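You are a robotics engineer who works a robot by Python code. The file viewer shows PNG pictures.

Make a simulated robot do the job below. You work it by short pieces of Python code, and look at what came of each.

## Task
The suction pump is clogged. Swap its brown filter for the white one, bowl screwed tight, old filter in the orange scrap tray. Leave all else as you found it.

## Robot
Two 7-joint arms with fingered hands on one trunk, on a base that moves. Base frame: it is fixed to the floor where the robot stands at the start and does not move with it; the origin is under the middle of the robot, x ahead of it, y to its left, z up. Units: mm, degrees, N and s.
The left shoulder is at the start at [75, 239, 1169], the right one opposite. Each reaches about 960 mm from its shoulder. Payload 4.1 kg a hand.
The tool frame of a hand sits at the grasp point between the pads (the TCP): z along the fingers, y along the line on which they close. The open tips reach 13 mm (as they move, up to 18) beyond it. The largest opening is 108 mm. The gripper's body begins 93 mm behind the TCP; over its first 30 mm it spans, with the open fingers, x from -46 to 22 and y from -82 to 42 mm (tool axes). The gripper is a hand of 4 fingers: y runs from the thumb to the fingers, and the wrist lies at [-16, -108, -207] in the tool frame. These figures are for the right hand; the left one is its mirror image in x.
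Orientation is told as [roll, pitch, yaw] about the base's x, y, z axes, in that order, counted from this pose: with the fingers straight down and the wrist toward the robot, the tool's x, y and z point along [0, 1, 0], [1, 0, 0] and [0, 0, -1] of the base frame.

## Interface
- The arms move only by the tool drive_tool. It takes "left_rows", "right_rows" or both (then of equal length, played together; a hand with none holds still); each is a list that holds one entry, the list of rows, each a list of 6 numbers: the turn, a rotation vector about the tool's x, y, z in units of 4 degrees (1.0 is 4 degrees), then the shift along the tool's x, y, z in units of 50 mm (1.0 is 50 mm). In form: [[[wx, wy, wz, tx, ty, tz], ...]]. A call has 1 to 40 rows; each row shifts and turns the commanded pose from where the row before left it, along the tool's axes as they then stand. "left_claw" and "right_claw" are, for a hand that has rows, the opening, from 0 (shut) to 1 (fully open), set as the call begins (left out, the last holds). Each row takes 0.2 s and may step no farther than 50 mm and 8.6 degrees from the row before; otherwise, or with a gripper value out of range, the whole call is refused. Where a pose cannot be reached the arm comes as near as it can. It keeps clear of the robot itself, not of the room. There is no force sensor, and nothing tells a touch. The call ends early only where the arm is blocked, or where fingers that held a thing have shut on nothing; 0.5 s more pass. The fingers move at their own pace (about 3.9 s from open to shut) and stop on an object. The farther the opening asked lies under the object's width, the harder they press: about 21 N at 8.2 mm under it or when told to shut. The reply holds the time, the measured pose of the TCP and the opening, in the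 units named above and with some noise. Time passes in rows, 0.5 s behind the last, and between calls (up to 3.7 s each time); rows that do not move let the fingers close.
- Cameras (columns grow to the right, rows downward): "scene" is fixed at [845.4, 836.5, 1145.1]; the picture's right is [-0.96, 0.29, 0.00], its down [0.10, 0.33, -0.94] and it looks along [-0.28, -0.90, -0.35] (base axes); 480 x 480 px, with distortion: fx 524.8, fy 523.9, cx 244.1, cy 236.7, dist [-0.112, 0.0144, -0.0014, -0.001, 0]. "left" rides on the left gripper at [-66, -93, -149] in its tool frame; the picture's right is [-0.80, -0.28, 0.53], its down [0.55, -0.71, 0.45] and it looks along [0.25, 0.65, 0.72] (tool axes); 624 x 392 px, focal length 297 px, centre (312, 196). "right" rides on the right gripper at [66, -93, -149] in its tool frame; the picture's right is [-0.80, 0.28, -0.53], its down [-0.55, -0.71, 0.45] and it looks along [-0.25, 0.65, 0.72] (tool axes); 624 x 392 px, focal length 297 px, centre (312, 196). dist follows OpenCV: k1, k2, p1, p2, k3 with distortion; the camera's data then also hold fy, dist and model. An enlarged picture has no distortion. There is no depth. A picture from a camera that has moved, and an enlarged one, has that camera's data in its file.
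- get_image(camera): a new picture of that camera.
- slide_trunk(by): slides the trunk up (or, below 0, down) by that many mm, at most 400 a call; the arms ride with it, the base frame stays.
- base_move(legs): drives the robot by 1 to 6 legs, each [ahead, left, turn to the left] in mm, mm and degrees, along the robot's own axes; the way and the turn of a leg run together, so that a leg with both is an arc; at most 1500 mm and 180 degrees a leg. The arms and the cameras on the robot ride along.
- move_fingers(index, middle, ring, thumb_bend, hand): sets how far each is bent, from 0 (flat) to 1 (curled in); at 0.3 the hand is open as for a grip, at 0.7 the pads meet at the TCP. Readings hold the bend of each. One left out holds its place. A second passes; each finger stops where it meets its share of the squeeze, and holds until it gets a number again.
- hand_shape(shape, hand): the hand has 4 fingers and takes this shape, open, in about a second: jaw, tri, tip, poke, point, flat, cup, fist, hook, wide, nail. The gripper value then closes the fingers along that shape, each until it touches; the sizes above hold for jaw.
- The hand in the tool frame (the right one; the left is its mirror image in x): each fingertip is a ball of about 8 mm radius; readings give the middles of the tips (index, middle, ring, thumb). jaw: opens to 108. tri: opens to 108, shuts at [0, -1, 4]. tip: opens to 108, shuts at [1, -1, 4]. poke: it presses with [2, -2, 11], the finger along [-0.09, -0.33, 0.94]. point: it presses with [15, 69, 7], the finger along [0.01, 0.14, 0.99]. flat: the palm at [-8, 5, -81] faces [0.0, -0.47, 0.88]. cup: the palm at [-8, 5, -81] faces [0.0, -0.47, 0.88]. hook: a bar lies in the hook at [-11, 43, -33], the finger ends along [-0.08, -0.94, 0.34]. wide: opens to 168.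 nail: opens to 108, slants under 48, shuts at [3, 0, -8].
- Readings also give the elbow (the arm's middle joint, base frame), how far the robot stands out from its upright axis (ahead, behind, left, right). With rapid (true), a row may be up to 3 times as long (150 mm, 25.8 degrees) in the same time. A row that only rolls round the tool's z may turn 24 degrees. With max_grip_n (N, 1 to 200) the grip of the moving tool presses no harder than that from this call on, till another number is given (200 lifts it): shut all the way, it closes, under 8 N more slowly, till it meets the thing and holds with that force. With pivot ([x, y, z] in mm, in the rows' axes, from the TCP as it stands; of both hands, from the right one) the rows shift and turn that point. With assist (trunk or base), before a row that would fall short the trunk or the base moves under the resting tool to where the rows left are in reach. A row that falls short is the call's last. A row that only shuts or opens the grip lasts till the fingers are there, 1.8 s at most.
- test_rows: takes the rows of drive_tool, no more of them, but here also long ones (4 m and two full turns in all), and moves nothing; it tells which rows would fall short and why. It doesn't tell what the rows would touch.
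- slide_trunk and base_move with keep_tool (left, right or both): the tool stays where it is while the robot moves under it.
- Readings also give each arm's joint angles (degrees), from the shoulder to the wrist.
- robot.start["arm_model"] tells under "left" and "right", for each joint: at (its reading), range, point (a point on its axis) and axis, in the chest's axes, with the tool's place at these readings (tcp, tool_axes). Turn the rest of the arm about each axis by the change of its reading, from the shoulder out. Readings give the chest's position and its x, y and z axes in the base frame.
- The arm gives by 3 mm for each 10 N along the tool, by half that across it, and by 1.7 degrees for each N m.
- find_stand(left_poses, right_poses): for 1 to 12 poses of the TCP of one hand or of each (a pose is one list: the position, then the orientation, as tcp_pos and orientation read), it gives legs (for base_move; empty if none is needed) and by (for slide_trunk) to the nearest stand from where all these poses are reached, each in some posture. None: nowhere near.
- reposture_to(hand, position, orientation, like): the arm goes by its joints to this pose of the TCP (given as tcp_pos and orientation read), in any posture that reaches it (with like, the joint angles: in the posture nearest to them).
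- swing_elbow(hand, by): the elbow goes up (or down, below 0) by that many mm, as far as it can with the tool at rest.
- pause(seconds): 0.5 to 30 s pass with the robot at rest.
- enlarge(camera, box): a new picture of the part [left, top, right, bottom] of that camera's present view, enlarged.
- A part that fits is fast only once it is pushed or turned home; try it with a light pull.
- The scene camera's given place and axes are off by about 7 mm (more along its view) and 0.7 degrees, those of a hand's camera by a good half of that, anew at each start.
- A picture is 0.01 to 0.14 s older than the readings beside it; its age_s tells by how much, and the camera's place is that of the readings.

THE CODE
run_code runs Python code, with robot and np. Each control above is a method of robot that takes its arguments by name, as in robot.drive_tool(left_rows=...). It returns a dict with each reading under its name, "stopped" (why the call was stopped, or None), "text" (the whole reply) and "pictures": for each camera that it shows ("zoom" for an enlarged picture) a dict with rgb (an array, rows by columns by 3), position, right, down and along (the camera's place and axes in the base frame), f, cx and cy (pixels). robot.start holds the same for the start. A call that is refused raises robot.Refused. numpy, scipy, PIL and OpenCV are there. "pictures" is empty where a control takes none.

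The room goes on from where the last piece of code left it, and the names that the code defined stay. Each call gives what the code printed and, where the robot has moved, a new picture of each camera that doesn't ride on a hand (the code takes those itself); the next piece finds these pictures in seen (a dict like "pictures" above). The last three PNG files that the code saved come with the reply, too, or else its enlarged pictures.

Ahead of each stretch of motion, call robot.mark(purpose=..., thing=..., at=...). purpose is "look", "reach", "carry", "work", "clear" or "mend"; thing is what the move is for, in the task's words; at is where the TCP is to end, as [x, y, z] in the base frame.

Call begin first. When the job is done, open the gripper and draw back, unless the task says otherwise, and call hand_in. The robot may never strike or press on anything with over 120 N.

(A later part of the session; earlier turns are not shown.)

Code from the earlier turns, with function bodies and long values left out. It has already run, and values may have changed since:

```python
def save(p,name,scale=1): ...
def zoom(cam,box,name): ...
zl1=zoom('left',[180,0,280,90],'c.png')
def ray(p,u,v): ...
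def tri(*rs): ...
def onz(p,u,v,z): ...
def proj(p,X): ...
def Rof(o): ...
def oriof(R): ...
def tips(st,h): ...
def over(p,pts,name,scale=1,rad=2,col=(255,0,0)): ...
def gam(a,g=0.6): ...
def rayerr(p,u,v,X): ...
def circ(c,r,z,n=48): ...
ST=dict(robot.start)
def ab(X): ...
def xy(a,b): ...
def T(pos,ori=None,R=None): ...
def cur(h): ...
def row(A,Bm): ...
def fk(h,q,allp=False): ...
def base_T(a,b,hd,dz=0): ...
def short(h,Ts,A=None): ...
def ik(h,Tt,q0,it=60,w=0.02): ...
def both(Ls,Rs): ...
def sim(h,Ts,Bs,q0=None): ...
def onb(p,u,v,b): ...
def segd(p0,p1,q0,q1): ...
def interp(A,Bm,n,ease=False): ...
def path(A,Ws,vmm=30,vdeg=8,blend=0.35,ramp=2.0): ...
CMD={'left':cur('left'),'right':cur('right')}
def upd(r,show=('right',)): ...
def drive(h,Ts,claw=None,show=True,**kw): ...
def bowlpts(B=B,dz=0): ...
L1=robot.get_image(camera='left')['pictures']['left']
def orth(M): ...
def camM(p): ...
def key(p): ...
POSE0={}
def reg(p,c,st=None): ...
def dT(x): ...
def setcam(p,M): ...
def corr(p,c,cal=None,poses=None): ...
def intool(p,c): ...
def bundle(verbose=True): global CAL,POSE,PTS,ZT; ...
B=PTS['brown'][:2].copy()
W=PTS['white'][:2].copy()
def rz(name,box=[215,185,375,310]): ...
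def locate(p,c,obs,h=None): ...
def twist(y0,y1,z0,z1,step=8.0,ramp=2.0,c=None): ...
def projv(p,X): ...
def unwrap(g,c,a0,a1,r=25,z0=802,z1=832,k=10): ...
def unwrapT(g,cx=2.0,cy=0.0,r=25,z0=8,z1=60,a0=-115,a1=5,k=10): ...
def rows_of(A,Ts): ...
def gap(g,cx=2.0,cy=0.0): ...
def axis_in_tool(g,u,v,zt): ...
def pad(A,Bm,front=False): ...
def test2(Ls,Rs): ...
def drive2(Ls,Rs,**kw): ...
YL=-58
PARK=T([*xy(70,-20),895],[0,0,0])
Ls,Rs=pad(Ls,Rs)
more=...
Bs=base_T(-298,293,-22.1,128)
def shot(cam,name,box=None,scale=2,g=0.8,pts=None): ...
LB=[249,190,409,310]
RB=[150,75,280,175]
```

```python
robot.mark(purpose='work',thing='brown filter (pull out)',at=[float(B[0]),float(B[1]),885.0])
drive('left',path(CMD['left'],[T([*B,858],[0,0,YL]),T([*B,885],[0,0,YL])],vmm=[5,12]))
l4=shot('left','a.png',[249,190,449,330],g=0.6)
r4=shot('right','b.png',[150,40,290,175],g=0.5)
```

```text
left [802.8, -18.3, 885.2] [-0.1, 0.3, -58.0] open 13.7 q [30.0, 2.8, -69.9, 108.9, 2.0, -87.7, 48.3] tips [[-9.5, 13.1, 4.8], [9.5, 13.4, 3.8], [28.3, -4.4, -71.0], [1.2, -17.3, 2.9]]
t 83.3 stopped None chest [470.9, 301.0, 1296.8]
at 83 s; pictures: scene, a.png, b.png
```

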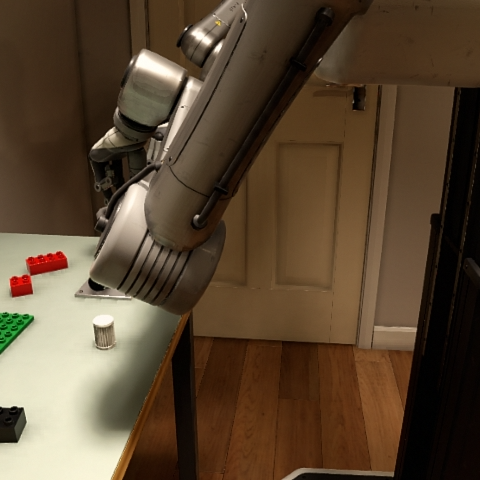

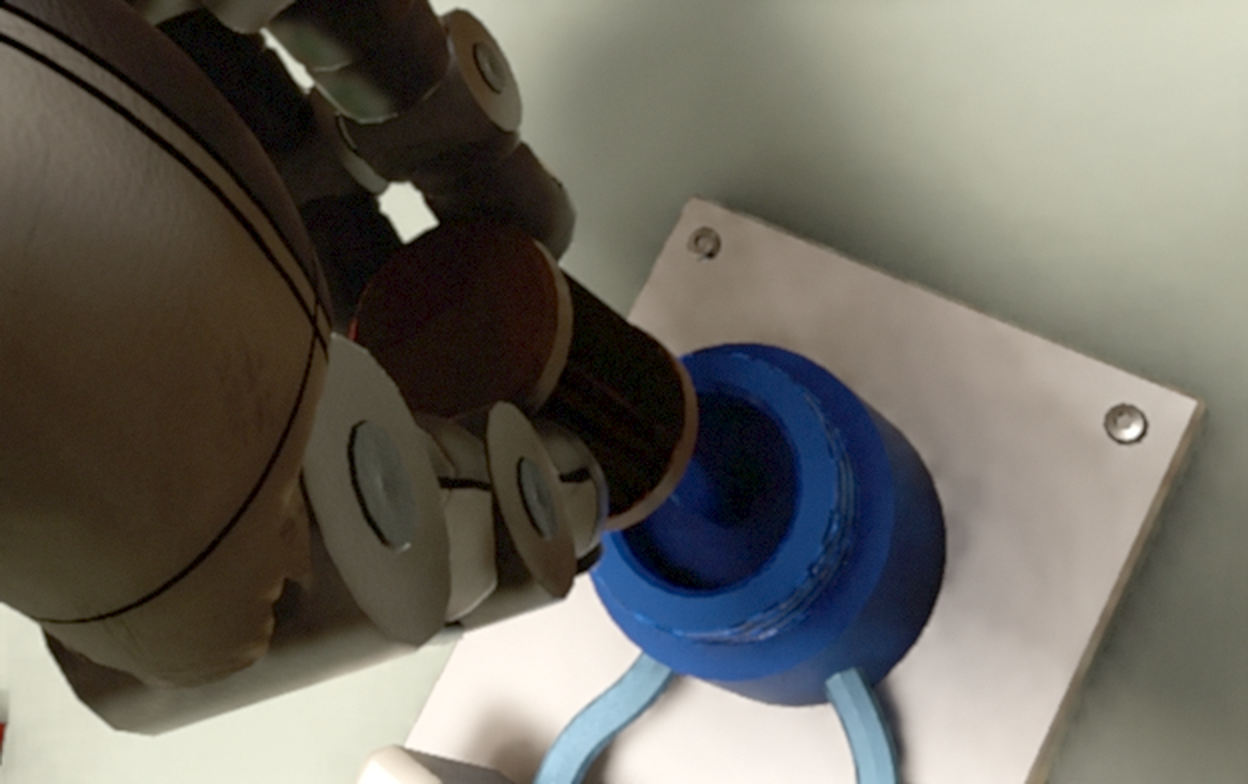

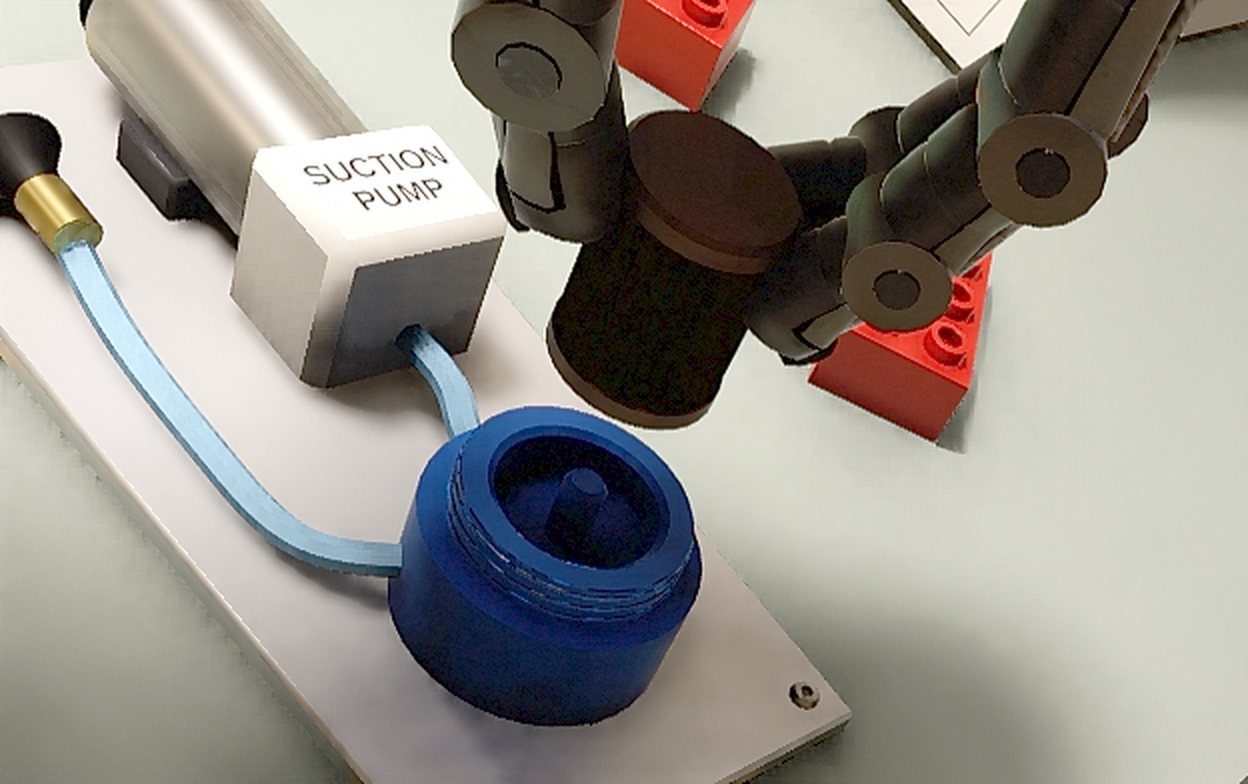

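```python
cl=corr(zl1,'l')
print([ab(onz(cl,*uv,780)) for uv in [(254,226),(364,146),(434,214),(196,316)]])
print([ab(onz(cl,*uv,808)) for uv in [(224,196),(246,128),(345,55)]])
print('b1 top',onb(corr(L1,'l'),260,70.5,635))
robot.mark(purpose='carry',thing='brown filter to the orange scrap tray',at=[*map(float,xy(520,768)),815.0])
Ts=path(CMD['left'],[T([*xy(170,620),915],[0,-8,-30]),T([*xy(270,770),910],[0,-15,-22]),T([*xy(440,770),885],[0,-20,-22])],vmm=38,blend=0.5)
print(len(Ts),short('left',Ts,CMD['left']))
drive('left',Ts)
l5=shot('left','a.png')
```

```text
[array([485.6, 827.3]), array([491.7, 721.6]), array([348.9, 635.9]), array([412.9, 865.6])]
[array([482.2, 825.7]), array([565.7, 827.3]), array([564.9, 727.7])]
b1 top (array([471.6, 635. ]), np.float64(1054.0))
25 every row is in reach
left [1329.1, 470.3, 883.5] [0.0, -19.8, -22.0] open 13.1 q [21.7, 51.9, -31.5, 81.8, 23.3, -28.8, 40.0] tips [[-11.1, 12.9, 4.8], [8.0, 12.6, 4.3], [28.3, -4.4, -71.0], [-0.1, -17.4, 3.7]]
t 89.5 stopped None chest [472.5, 302.0, 1297.9]
at 90 s; pictures: scene, a.png
```

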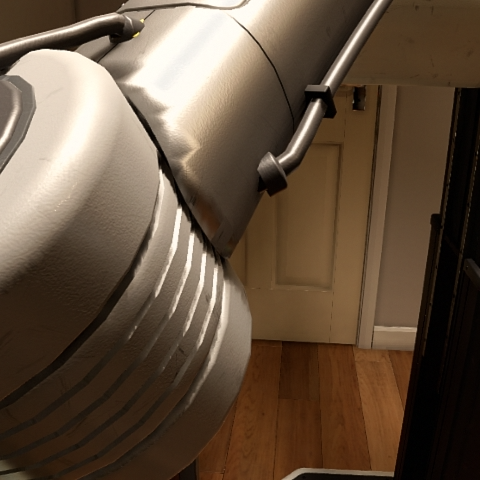

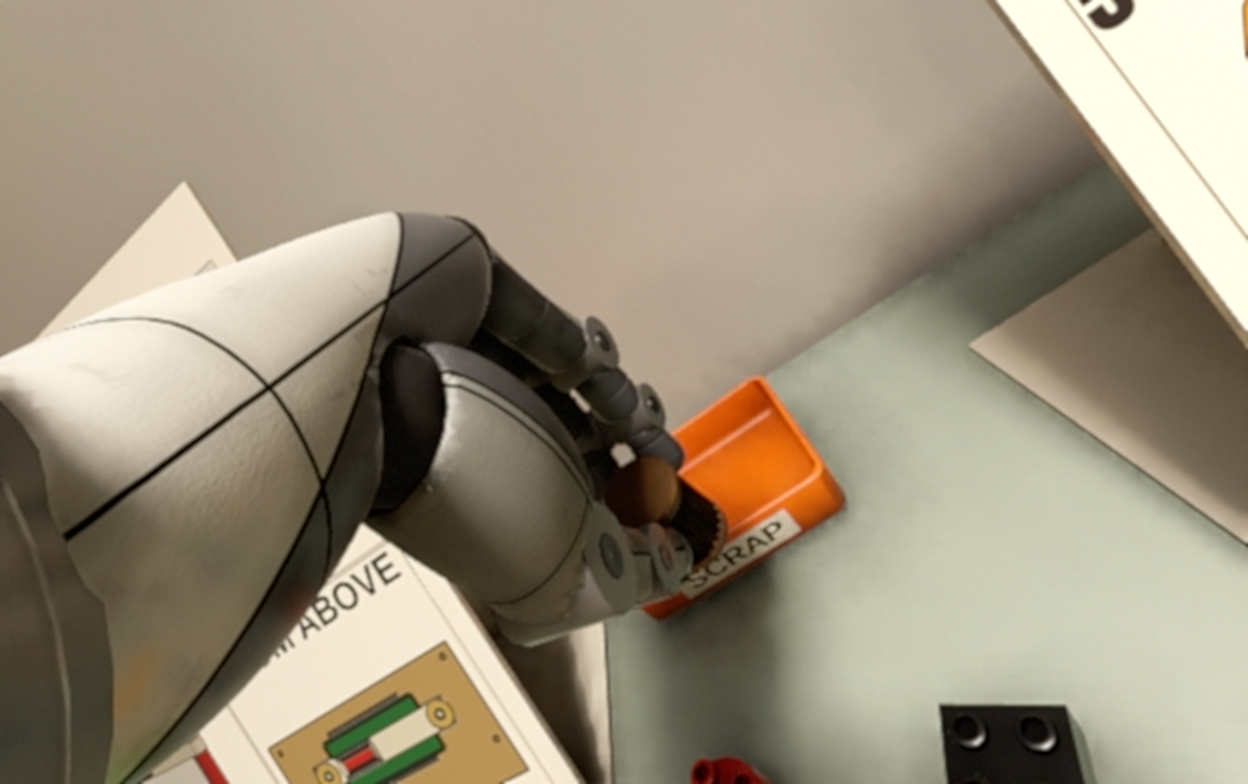

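```python
c5=corr(l5,'l')
print('bottom corners',ab(onz(c5,423,252.5,780)),ab(onz(c5,329,310,780)))
print('wall line',ab(onz(c5,385,187,780)),ab(onz(c5,500,113,780)))
for z in (800,805,810,815): print(z,ab(onz(c5,412.5,237,z)),ab(onz(c5,381,187,z)))
print('board2 support',ab(onz(c5,304,340,780)),'b1 support',ab(onz(c5,484,173,780)))
l6=shot('left','a.png',[280,170,460,320])
```

```text
bottom corners [492.5 726. ] [488.2 830.4]
wall line [610.6 724.3] [608.6 577.1]
800 [495.2 725.4] [586.  726.8]
805 [490.1 725. ] [578.6 726.4]
810 [485.1 724.6] [571.3 726.1]
815 [480.1 724.3] [564.  725.6]
board2 support [471.8 862.5] b1 support [539.6 638.8]
at 90 s; pictures: a.png
```

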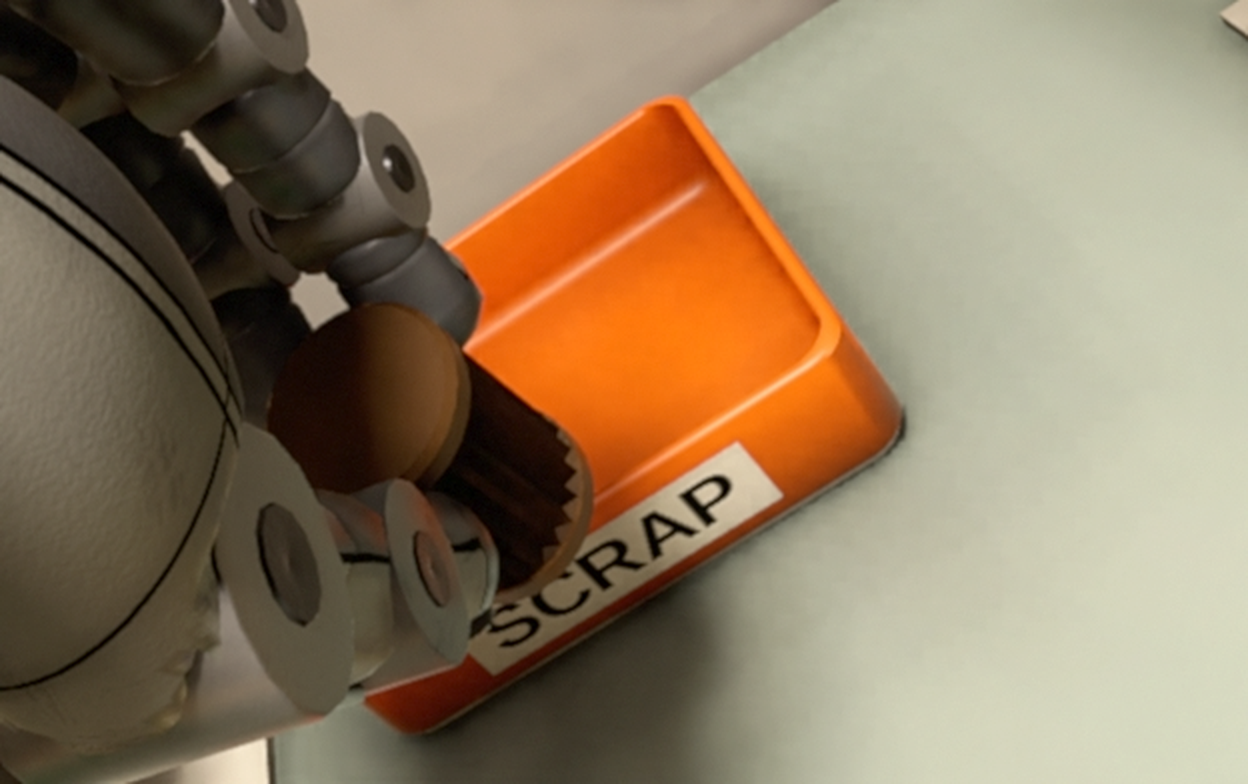

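```python
DROP=T([*xy(532,764),819.5],[0,-15,-22])
robot.mark(purpose='carry',thing='brown filter to the orange scrap tray',at=[float(v) for v in DROP[:3,3]])
Ts=path(CMD['left'],[T([*xy(532,764),868],[0,-16,-22]),DROP],vmm=[25,12],blend=0.3)
s=short('left',Ts,CMD['left']); print(len(Ts),s)
if s.startswith('every'):
    drive('left',Ts); print(ab(ST['left_tcp_pos']))
    l7=shot('left','a.png',[250,170,470,330])
```

```text
10 every row is in reach
left [1411.8, 428.7, 819.5] [0.1, -14.9, -22.1] open 13.6 q [42.5, 40.3, -46.9, 45.8, 46.7, -18.7, 20.8] tips [[-9.6, 13.3, 4.5], [8.0, 12.6, 4.3], [28.3, -4.4, -71.0], [1.2, -17.7, 3.2]]
t 92.8 stopped None chest [472.5, 302.2, 1298.2]
[530.6 763.6]
at 93 s; pictures: scene, a.png
```

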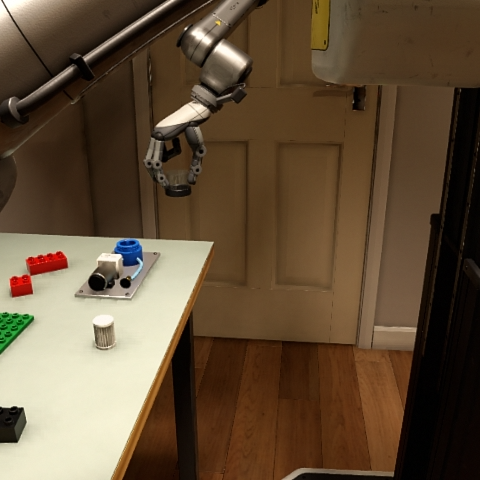

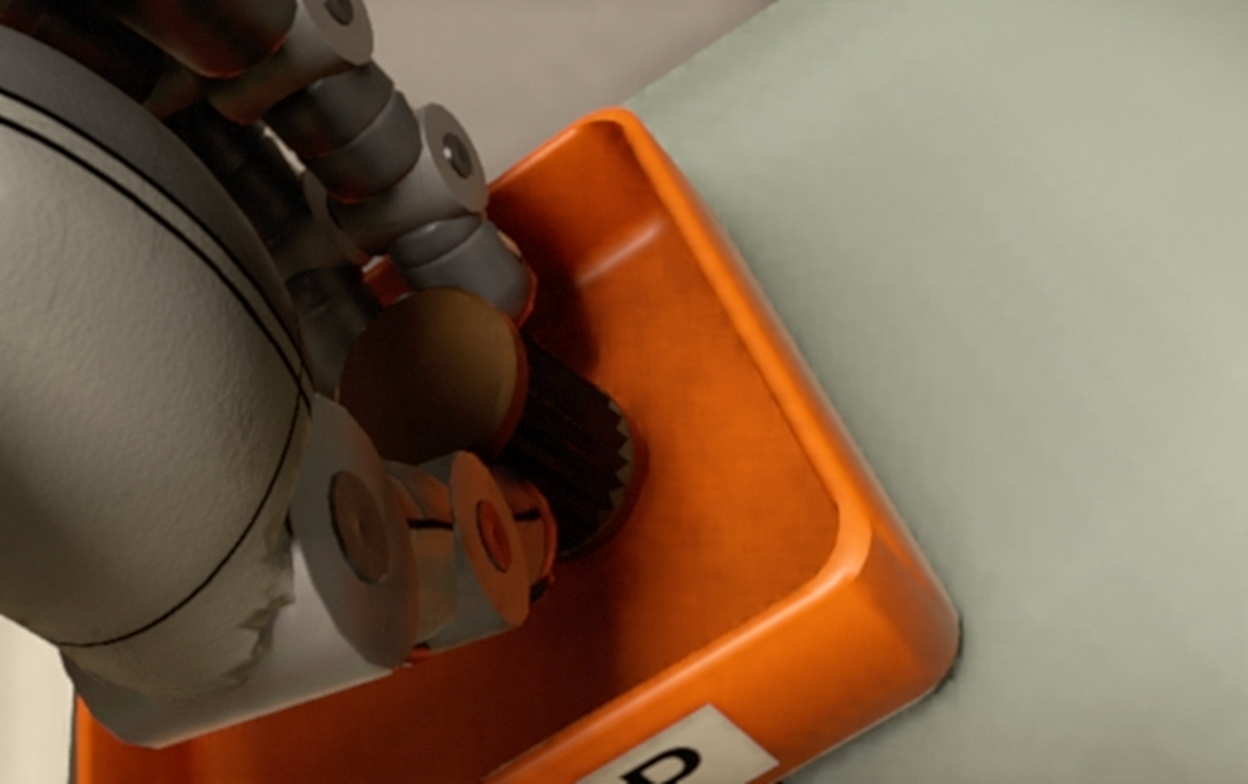

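```python
s1=shot('scene','b.png',[138,135,218,215],scale=1.5)
s2=shot('scene','c.png',[90,215,170,295],scale=1.5,pts=circ(B,19,821)+circ(B,14.5,821)+circ(B,24,811))
OUT=T([*xy(470,766),878],[0,-16,-22])
robot.mark(purpose='clear',thing='brown filter in the scrap tray',at=[float(v) for v in OUT[:3,3]])
Ts=[CMD['left']]*2+path(CMD['left'],[T([*xy(533,764),865],[0,-15,-22]),OUT],vmm=[14,25],blend=0.3)
print(short('left',Ts,CMD['left']))
drive('left',Ts,claw=0.37)
l8=shot('left','a.png',[250,170,470,330])
```

```text
every row is in reach
left [1356.3, 453.4, 879.6] [0.0, -16.2, -21.8] open 39.4 q [29.4, 51.4, -38.0, 75.3, 29.9, -30.1, 38.1] tips [[-10.2, 27.4, 4.2], [10.4, 28.5, 4.3], [27.1, -5.9, -59.4], [1.9, -28.9, 3.4]]
t 96.4 stopped None chest [472.3, 302.2, 1297.9]
at 96 s; pictures: scene, b.png, c.png, a.png
```

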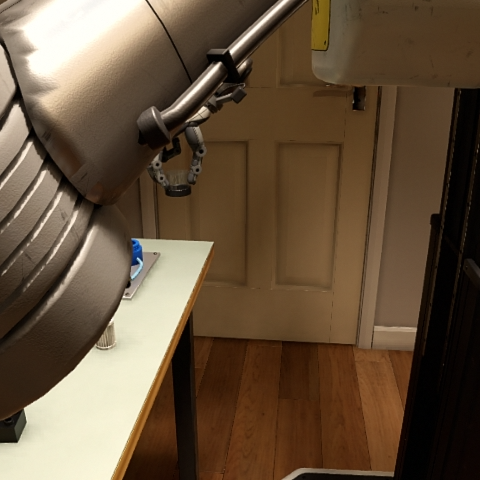

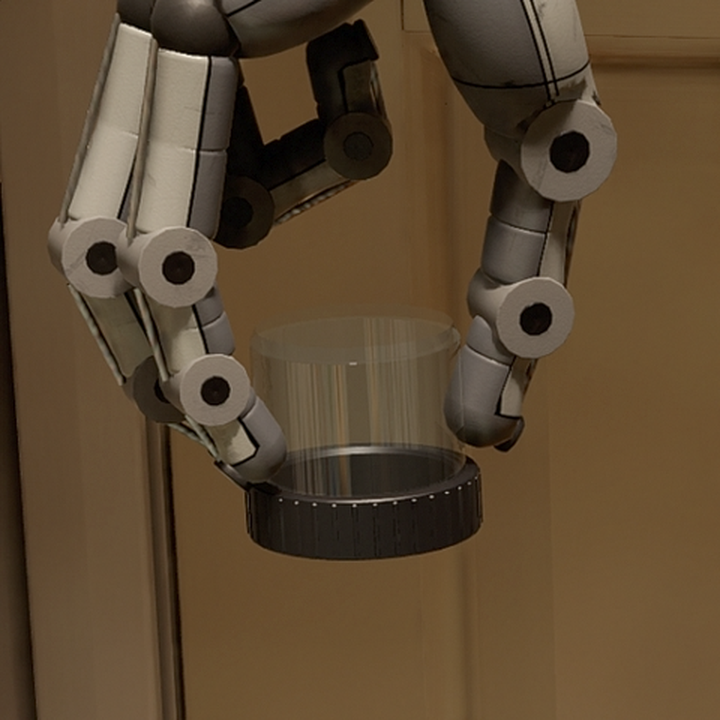

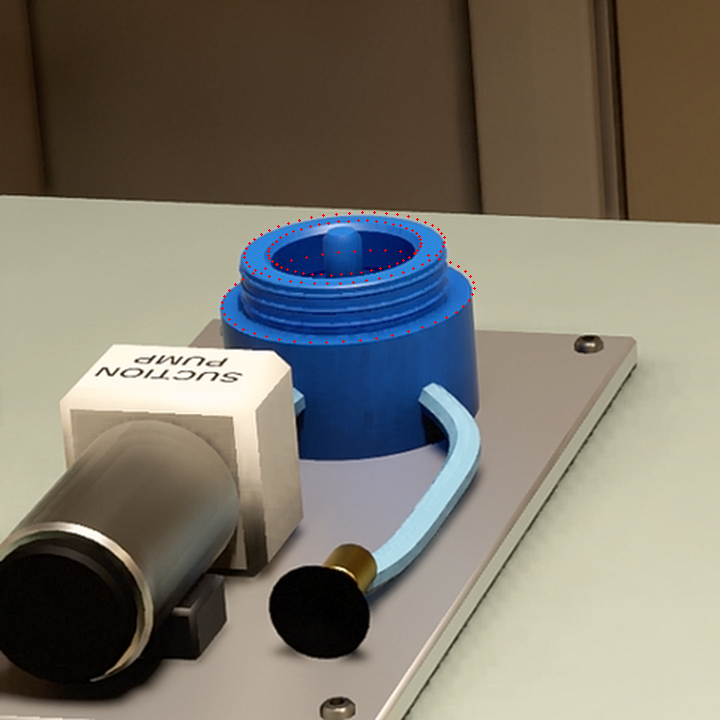

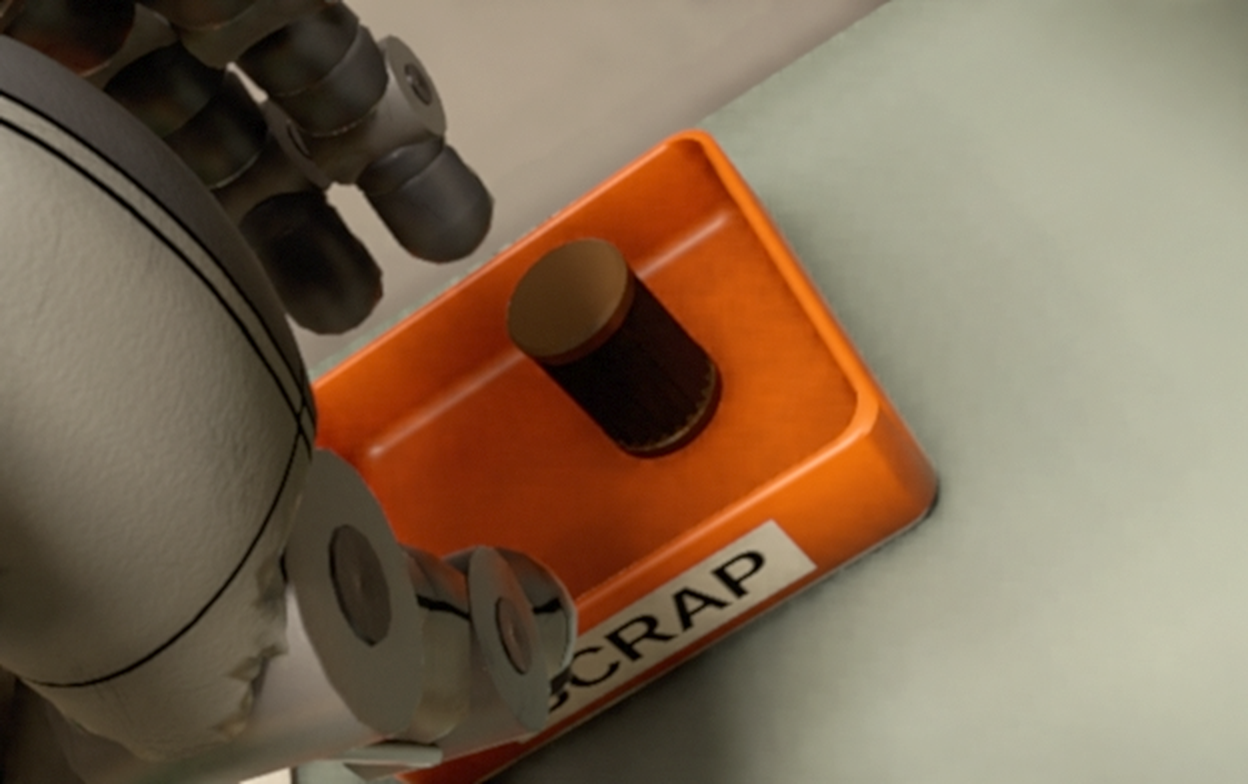

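```python
robot.mark(purpose='reach',thing='white filter',at=[float(W[0]),float(W[1]),811.0])
Ts=path(CMD['left'],[T([*xy(270,765),890],[0,-12,-24]),T([*xy(150,560),880],[0,-5,-42]),T([*W,848],[0,0,YL])],vmm=38,blend=0.5)
s=short('left',Ts+[T([*W,810],[0,0,YL]),T([*W,875],[0,0,YL]),T([*B,875],[0,0,YL]),T([*B,838],[0,0,YL])],CMD['left']); print(len(Ts),s)
if s.startswith('every'):
    drive('left',Ts,claw=0.44)
    l9=shot('left','a.png',[249,190,449,330],pts=circ(W,13,817)+circ(W,13,780.3))
    print(W)
```

```text
19 every row is in reach
left [858.5, 237.3, 848.5] [-0.1, -0.2, -58.1] open 45.7 q [10.0, 39.4, -62.4, 135.2, 2.9, -72.6, 40.7] tips [[-9.9, 32.2, 5.3], [9.9, 32.5, 3.8], [27.1, -5.9, -59.4], [2.5, -30.9, 3.4]]
t 101.5 stopped None chest [469.9, 302.3, 1297.7]
[856.68331676 239.15039558]
at 101 s; pictures: scene, a.png
```

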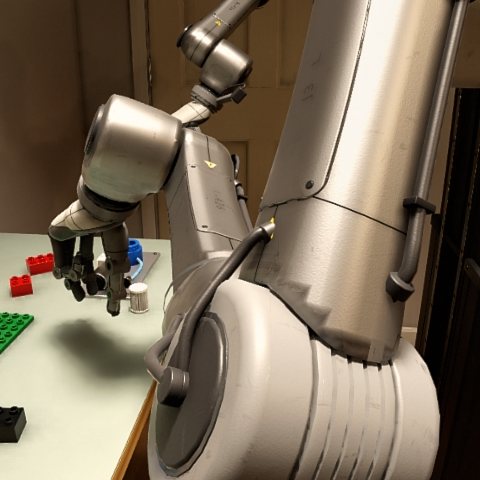

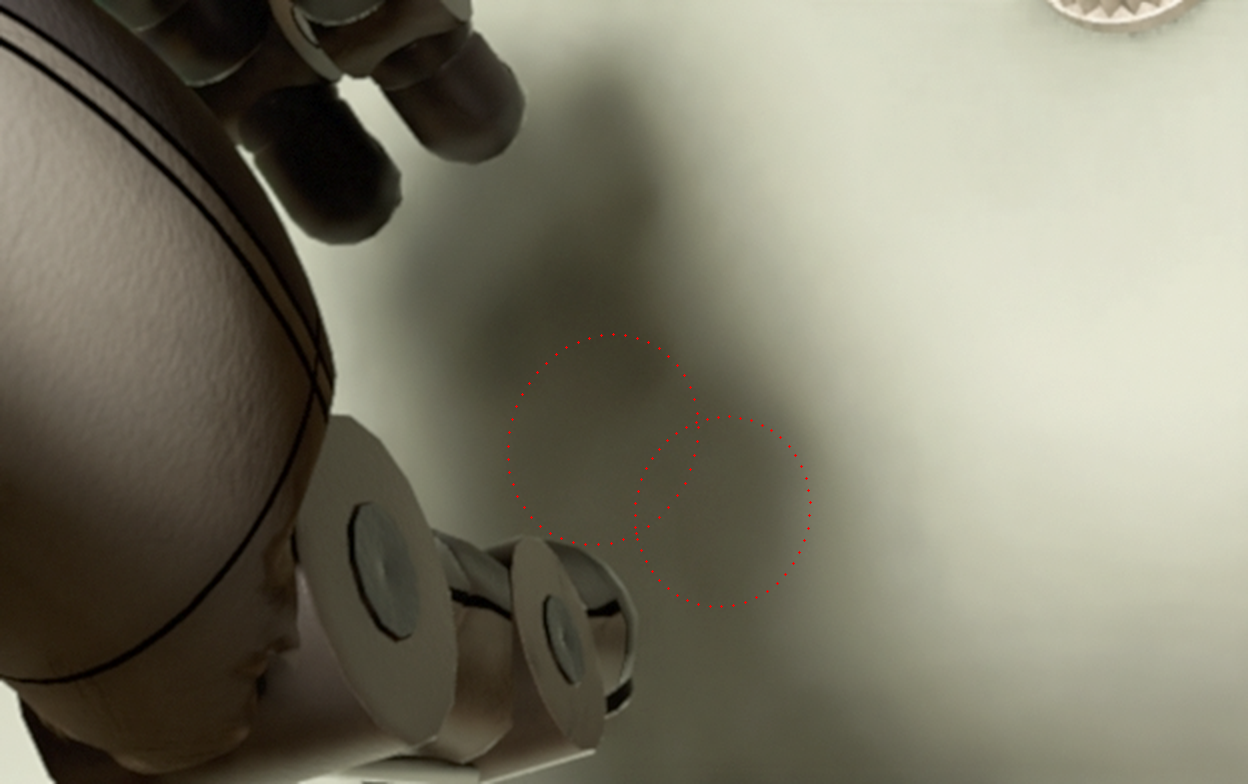

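```python
l10=shot('left','a.png')
s3=shot('scene','b.png',[98,255,178,335],scale=2)
r5=shot('right','c.png')
```

```text
at 101 s; pictures: a.png, b.png, c.png
```

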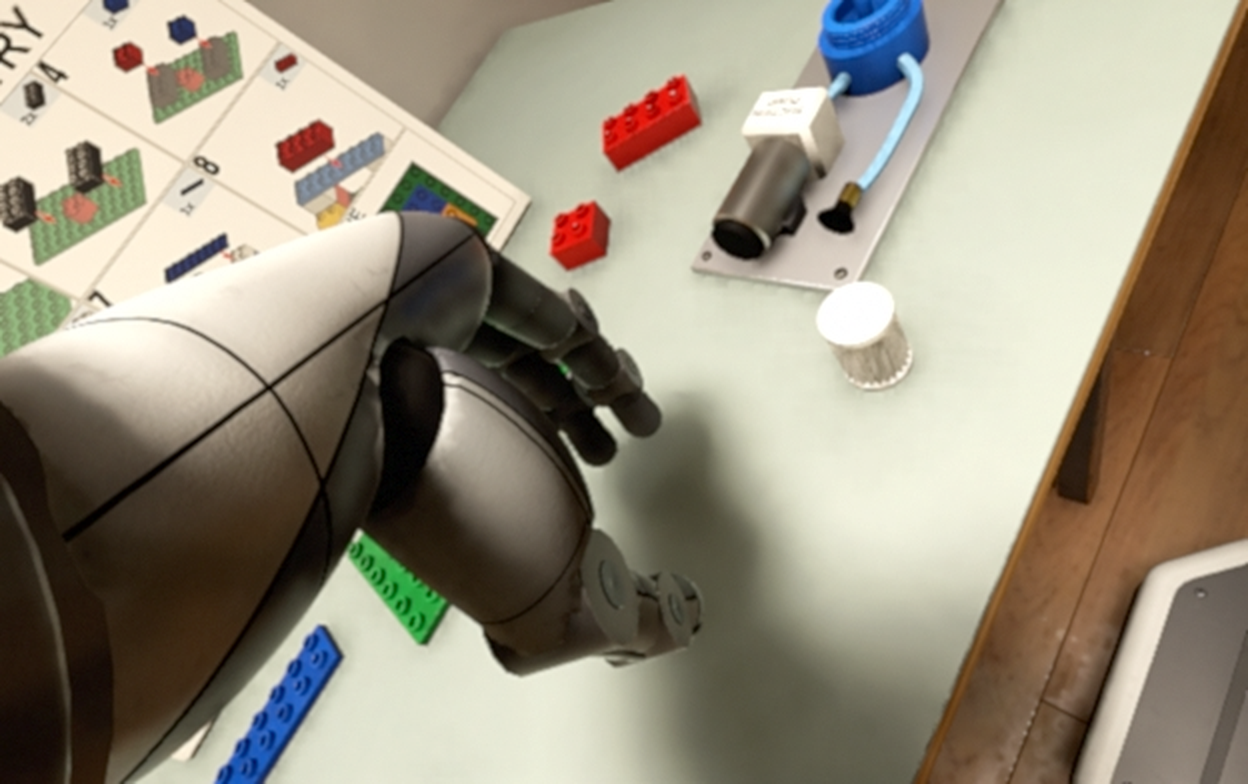

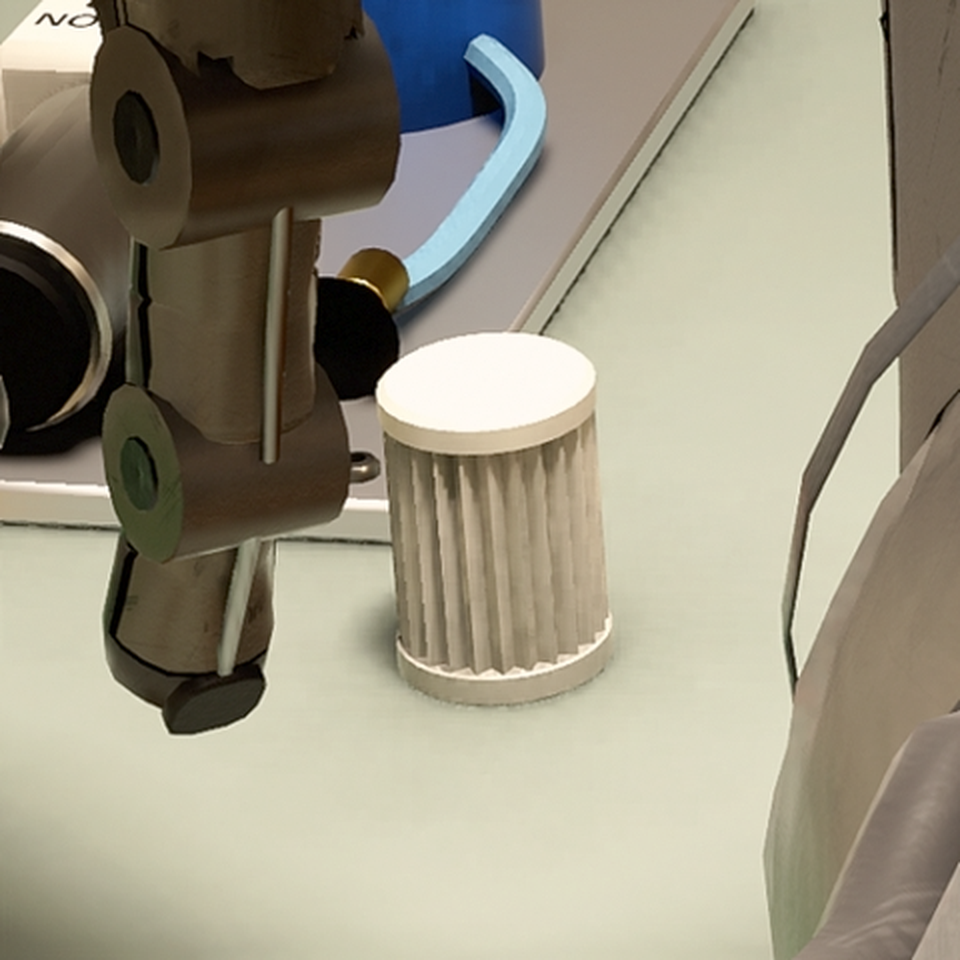

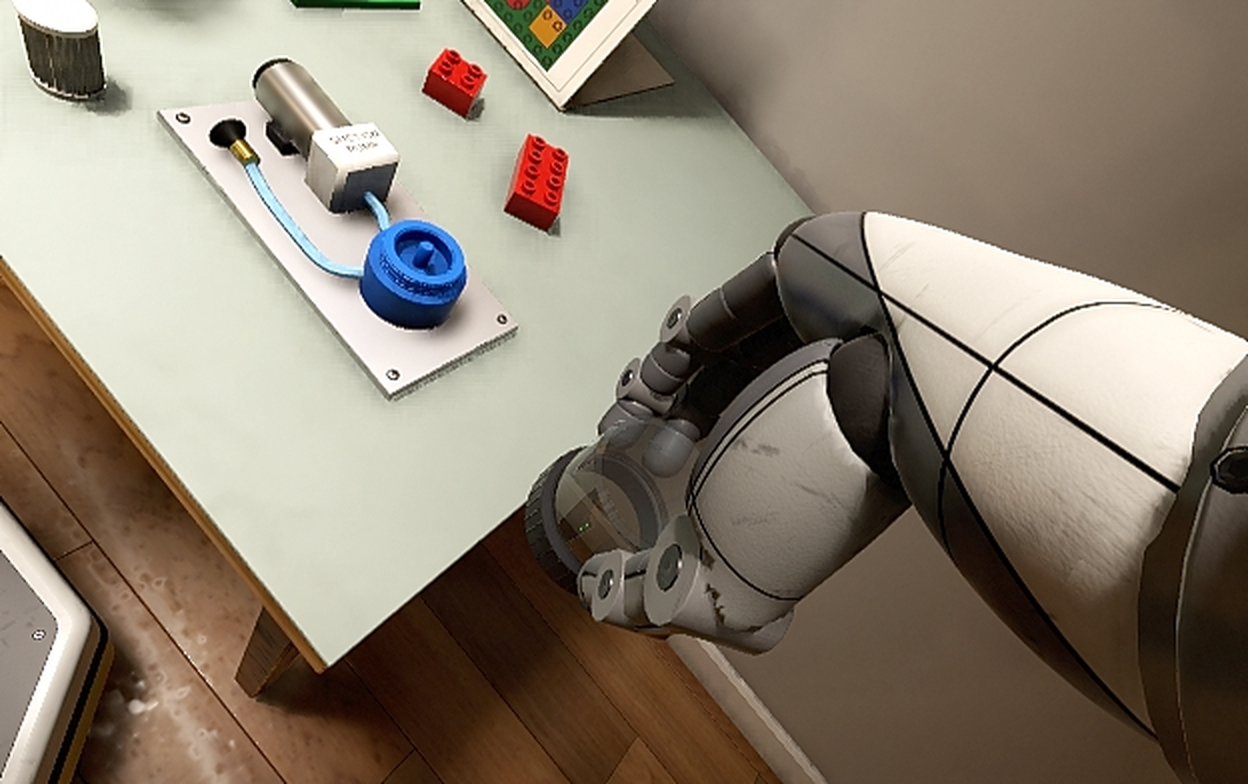

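```python
l11=shot('left','a.png',[380,95,500,205],g=1.3)
t=tri(ray(corr(s3,'s'),243.5,191.5),ray(corr(l10,'l'),428.3,156.3)); print(t,ab(t[0]))
print(onz(corr(s3,'s'),243.5,191.5,817),onz(corr(l10,'l'),428.3,156.3,817))
W2=t[0][:2].copy()
q=dict(l11); q['rgb']=gam(l11['rgb'],2); over(corr(q,'l'),circ(W2,13,817)+circ(W2,13,780.3)+[PTS['screwN'],PTS['T_plate']],'a.png',2,1)
cup=tri(ray(corr(s2,'s'),319/1.5,612/1.5),ray(corr(l10,'l'),418,112)); print('cup',cup,ab(cup[0]))
Ts=path(CMD['left'],[T([*W2,848],[0,0,YL])],vmm=30)
print(short('left',Ts+[T([*W2,810],[0,0,YL]),T([*W2,875],[0,0,YL]),T([*B,875],[0,0,YL]),T([*B,838],[0,0,YL])],CMD['left']))
```

```text
(array([803.1, 157.9, 817.7]), [0.4, 0.4]) [ 66.8 285.3]
[803.4 156.1 817. ] [802.9 157.7 817. ]
cup (array([817.9,  94.6, 796.2]), [0.5, 0.5]) [104.1 232.1]
every row is in reach
at 101 s; pictures: scene, a.png
```

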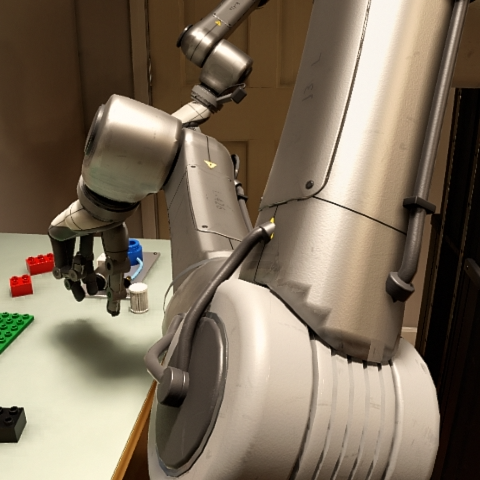

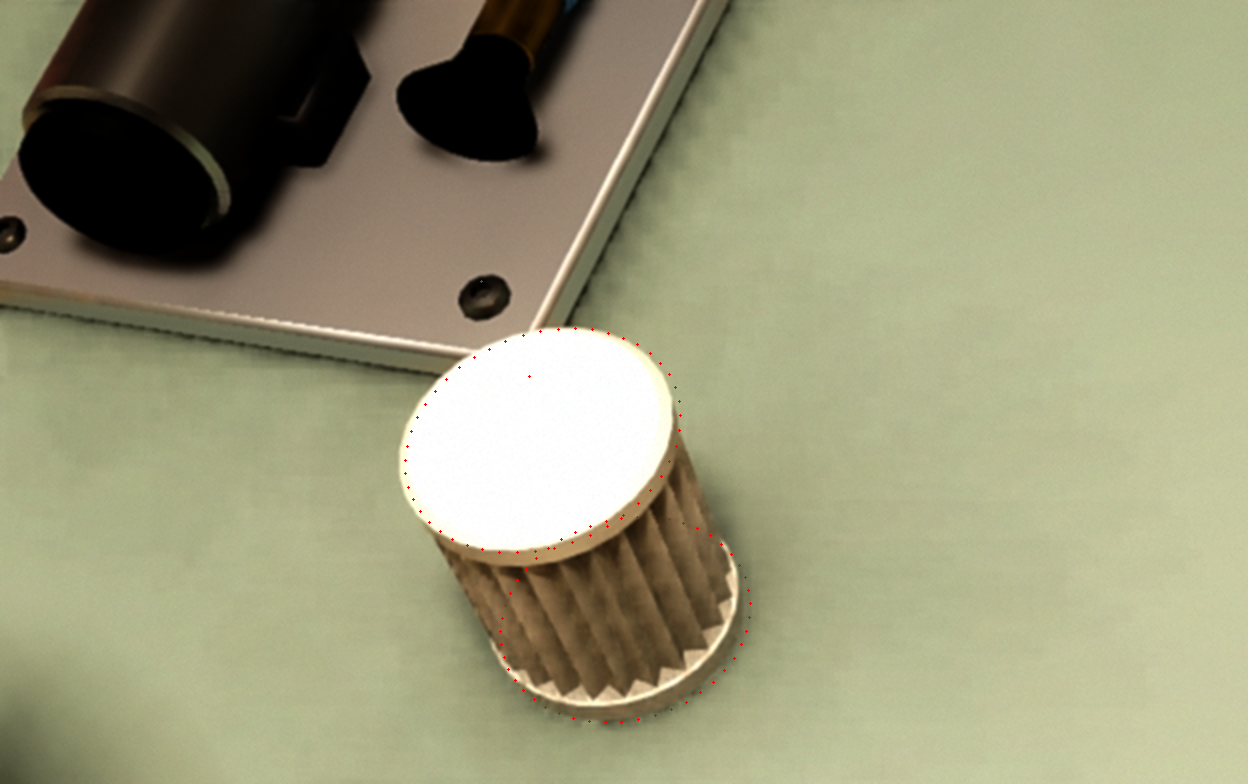

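```python
W2=np.array([803.1,157.6])
robot.mark(purpose='reach',thing='white filter',at=[float(W2[0]),float(W2[1]),811.0])
drive('left',path(CMD['left'],[T([*W2,843],[0,0,YL])],vmm=26))
l12=shot('left','a.png',[249,190,449,330],pts=circ(W2,13,817)+circ(W2,13,780.3))
```

```text
left [803.3, 155.8, 843.6] [-0.1, -0.1, -58.0] open 45.7 q [12.6, 24.7, -70.1, 129.2, -5.1, -81.1, 43.4] tips [[-9.9, 32.2, 5.3], [9.9, 32.5, 3.8], [27.1, -5.9, -59.4], [3.0, -32.1, 2.8]]
t 103.2 stopped None chest [470.3, 300.9, 1297.2]
at 103 s; pictures: scene, a.png
```

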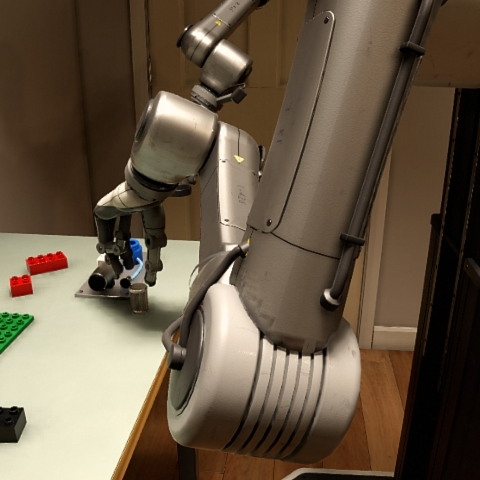

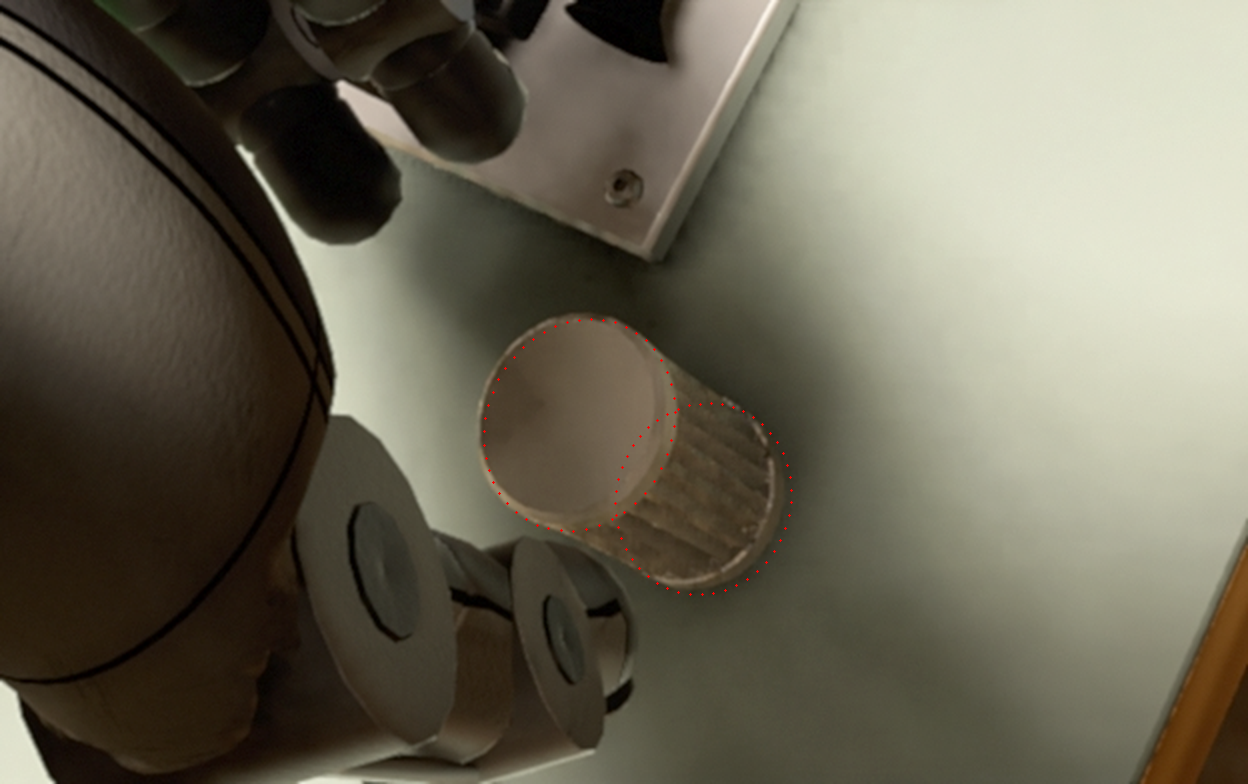

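```python
WG=W2+[0.3,1.3]
drive('left',path(CMD['left'],[T([*WG,810],[0,0,YL])],vmm=12),claw=0.39)
drive('left',[CMD['left']],claw=0.0,max_grip_n=15)
l13=shot('left','a.png',LB,g=0.6,pts=circ(W2,13,817)+circ(W2,13,780.3))
s4=shot('scene','b.png',[98,255,178,335],scale=2,pts=circ(W2,13,817)+circ(W2,13,780.3))
```

```text
left [803.4, 157.9, 810.4] [-0.1, -0.2, -58.1] open 40.9 q [10.6, 25.3, -70.6, 124.5, -6.9, -75.1, 43.6] tips [[-9.8, 28.1, 5.0], [9.3, 29.2, 4.3], [26.5, -7.3, -59.2], [2.0, -28.9, 3.2]]
t 104.7 stopped None chest [470.3, 301.0, 1297.2]
left [803.3, 158.0, 810.5] [-0.2, -0.2, -58.0] open 12.6 q [10.5, 25.3, -70.5, 124.5, -7.0, -75.0, 43.6] tips [[-10.5, 10.1, 4.9], [8.7, 13.8, 4.0], [26.9, -6.6, -64.5], [0.4, -19.3, 3.5]]
t 106.6 stopped None chest [470.2, 301.0, 1297.3]
at 107 s; pictures: scene, a.png, b.png
```

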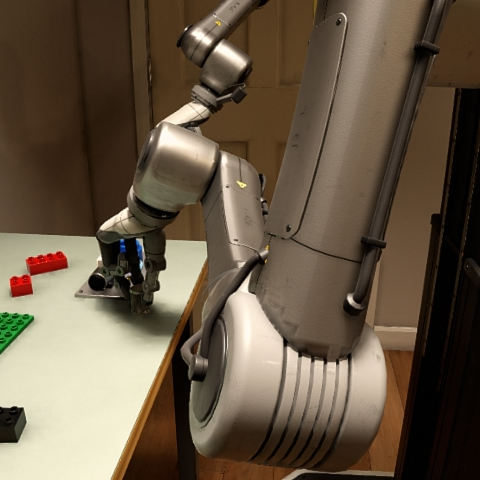

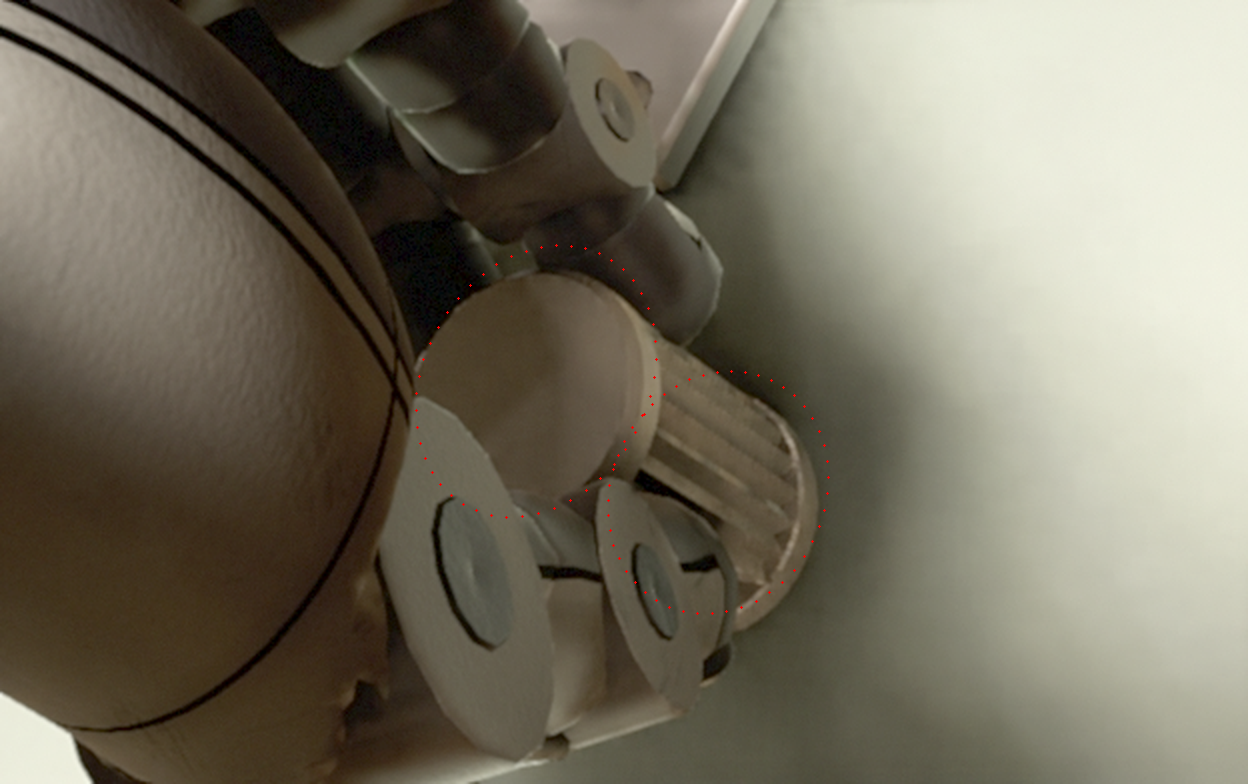

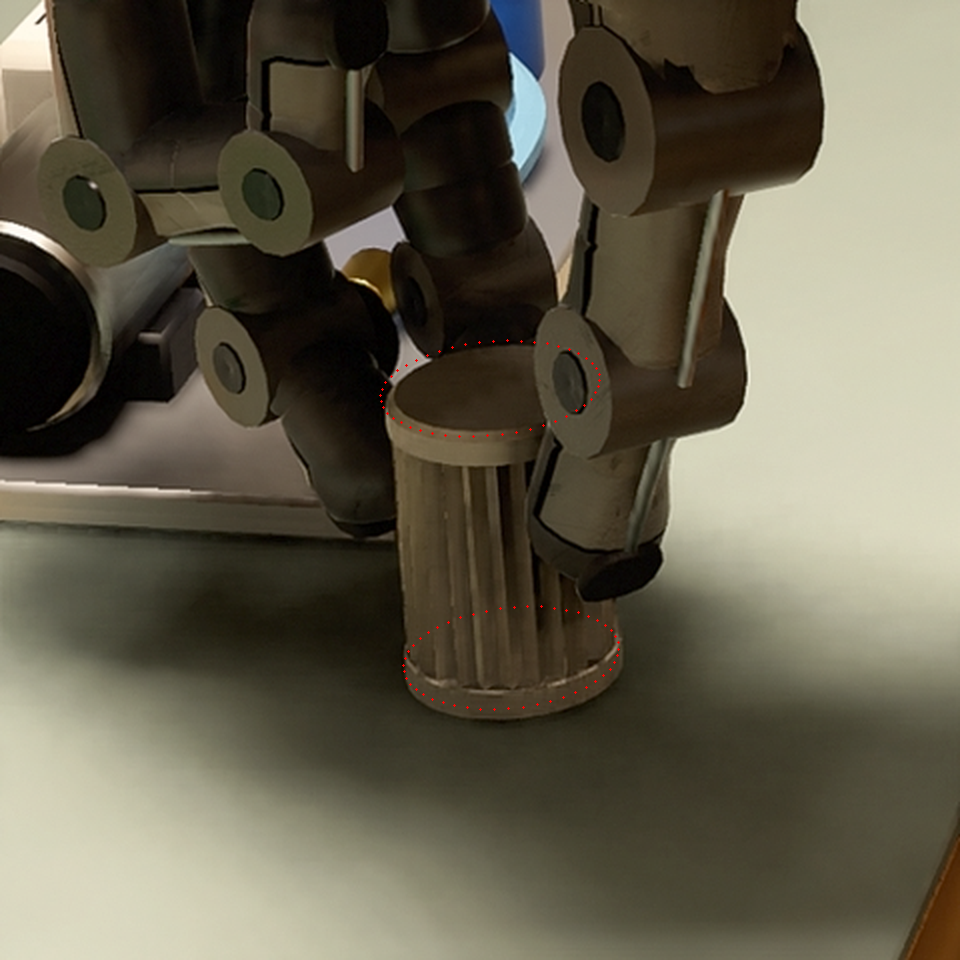

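```python
RL=Rof([0,0,YL]); off=(RL@np.array([1.5,-3,0]))[:2]; HB=B-off+[0,1.0]; print(HB)
robot.mark(purpose='carry',thing='white filter to its seat in the pump',at=[float(HB[0]),float(HB[1]),841.0])
drive('left',path(CMD['left'],[T([*WG,876],[0,0,YL]),T([*HB,876],[0,0,YL]),T([*HB,857],[0,0,YL])],vmm=[18,28,8],blend=0.4))
l14=shot('left','a.png',LB,g=0.6)
r6=shot('right','b.png',[160,80,270,165],g=0.55)
```

```text
[802.78602591 -18.94293002]
left [803.1, -21.0, 857.8] [-0.1, -0.1, -58.0] open 12.6 q [26.2, 1.8, -69.1, 105.0, -1.1, -83.1, 45.5] tips [[-10.0, 10.7, 5.1], [10.3, 14.0, 4.1], [27.0, -4.0, -70.5], [0.9, -18.2, 3.0]]
t 109.9 stopped None chest [469.9, 299.9, 1296.3]
at 110 s; pictures: scene, a.png, b.png
```

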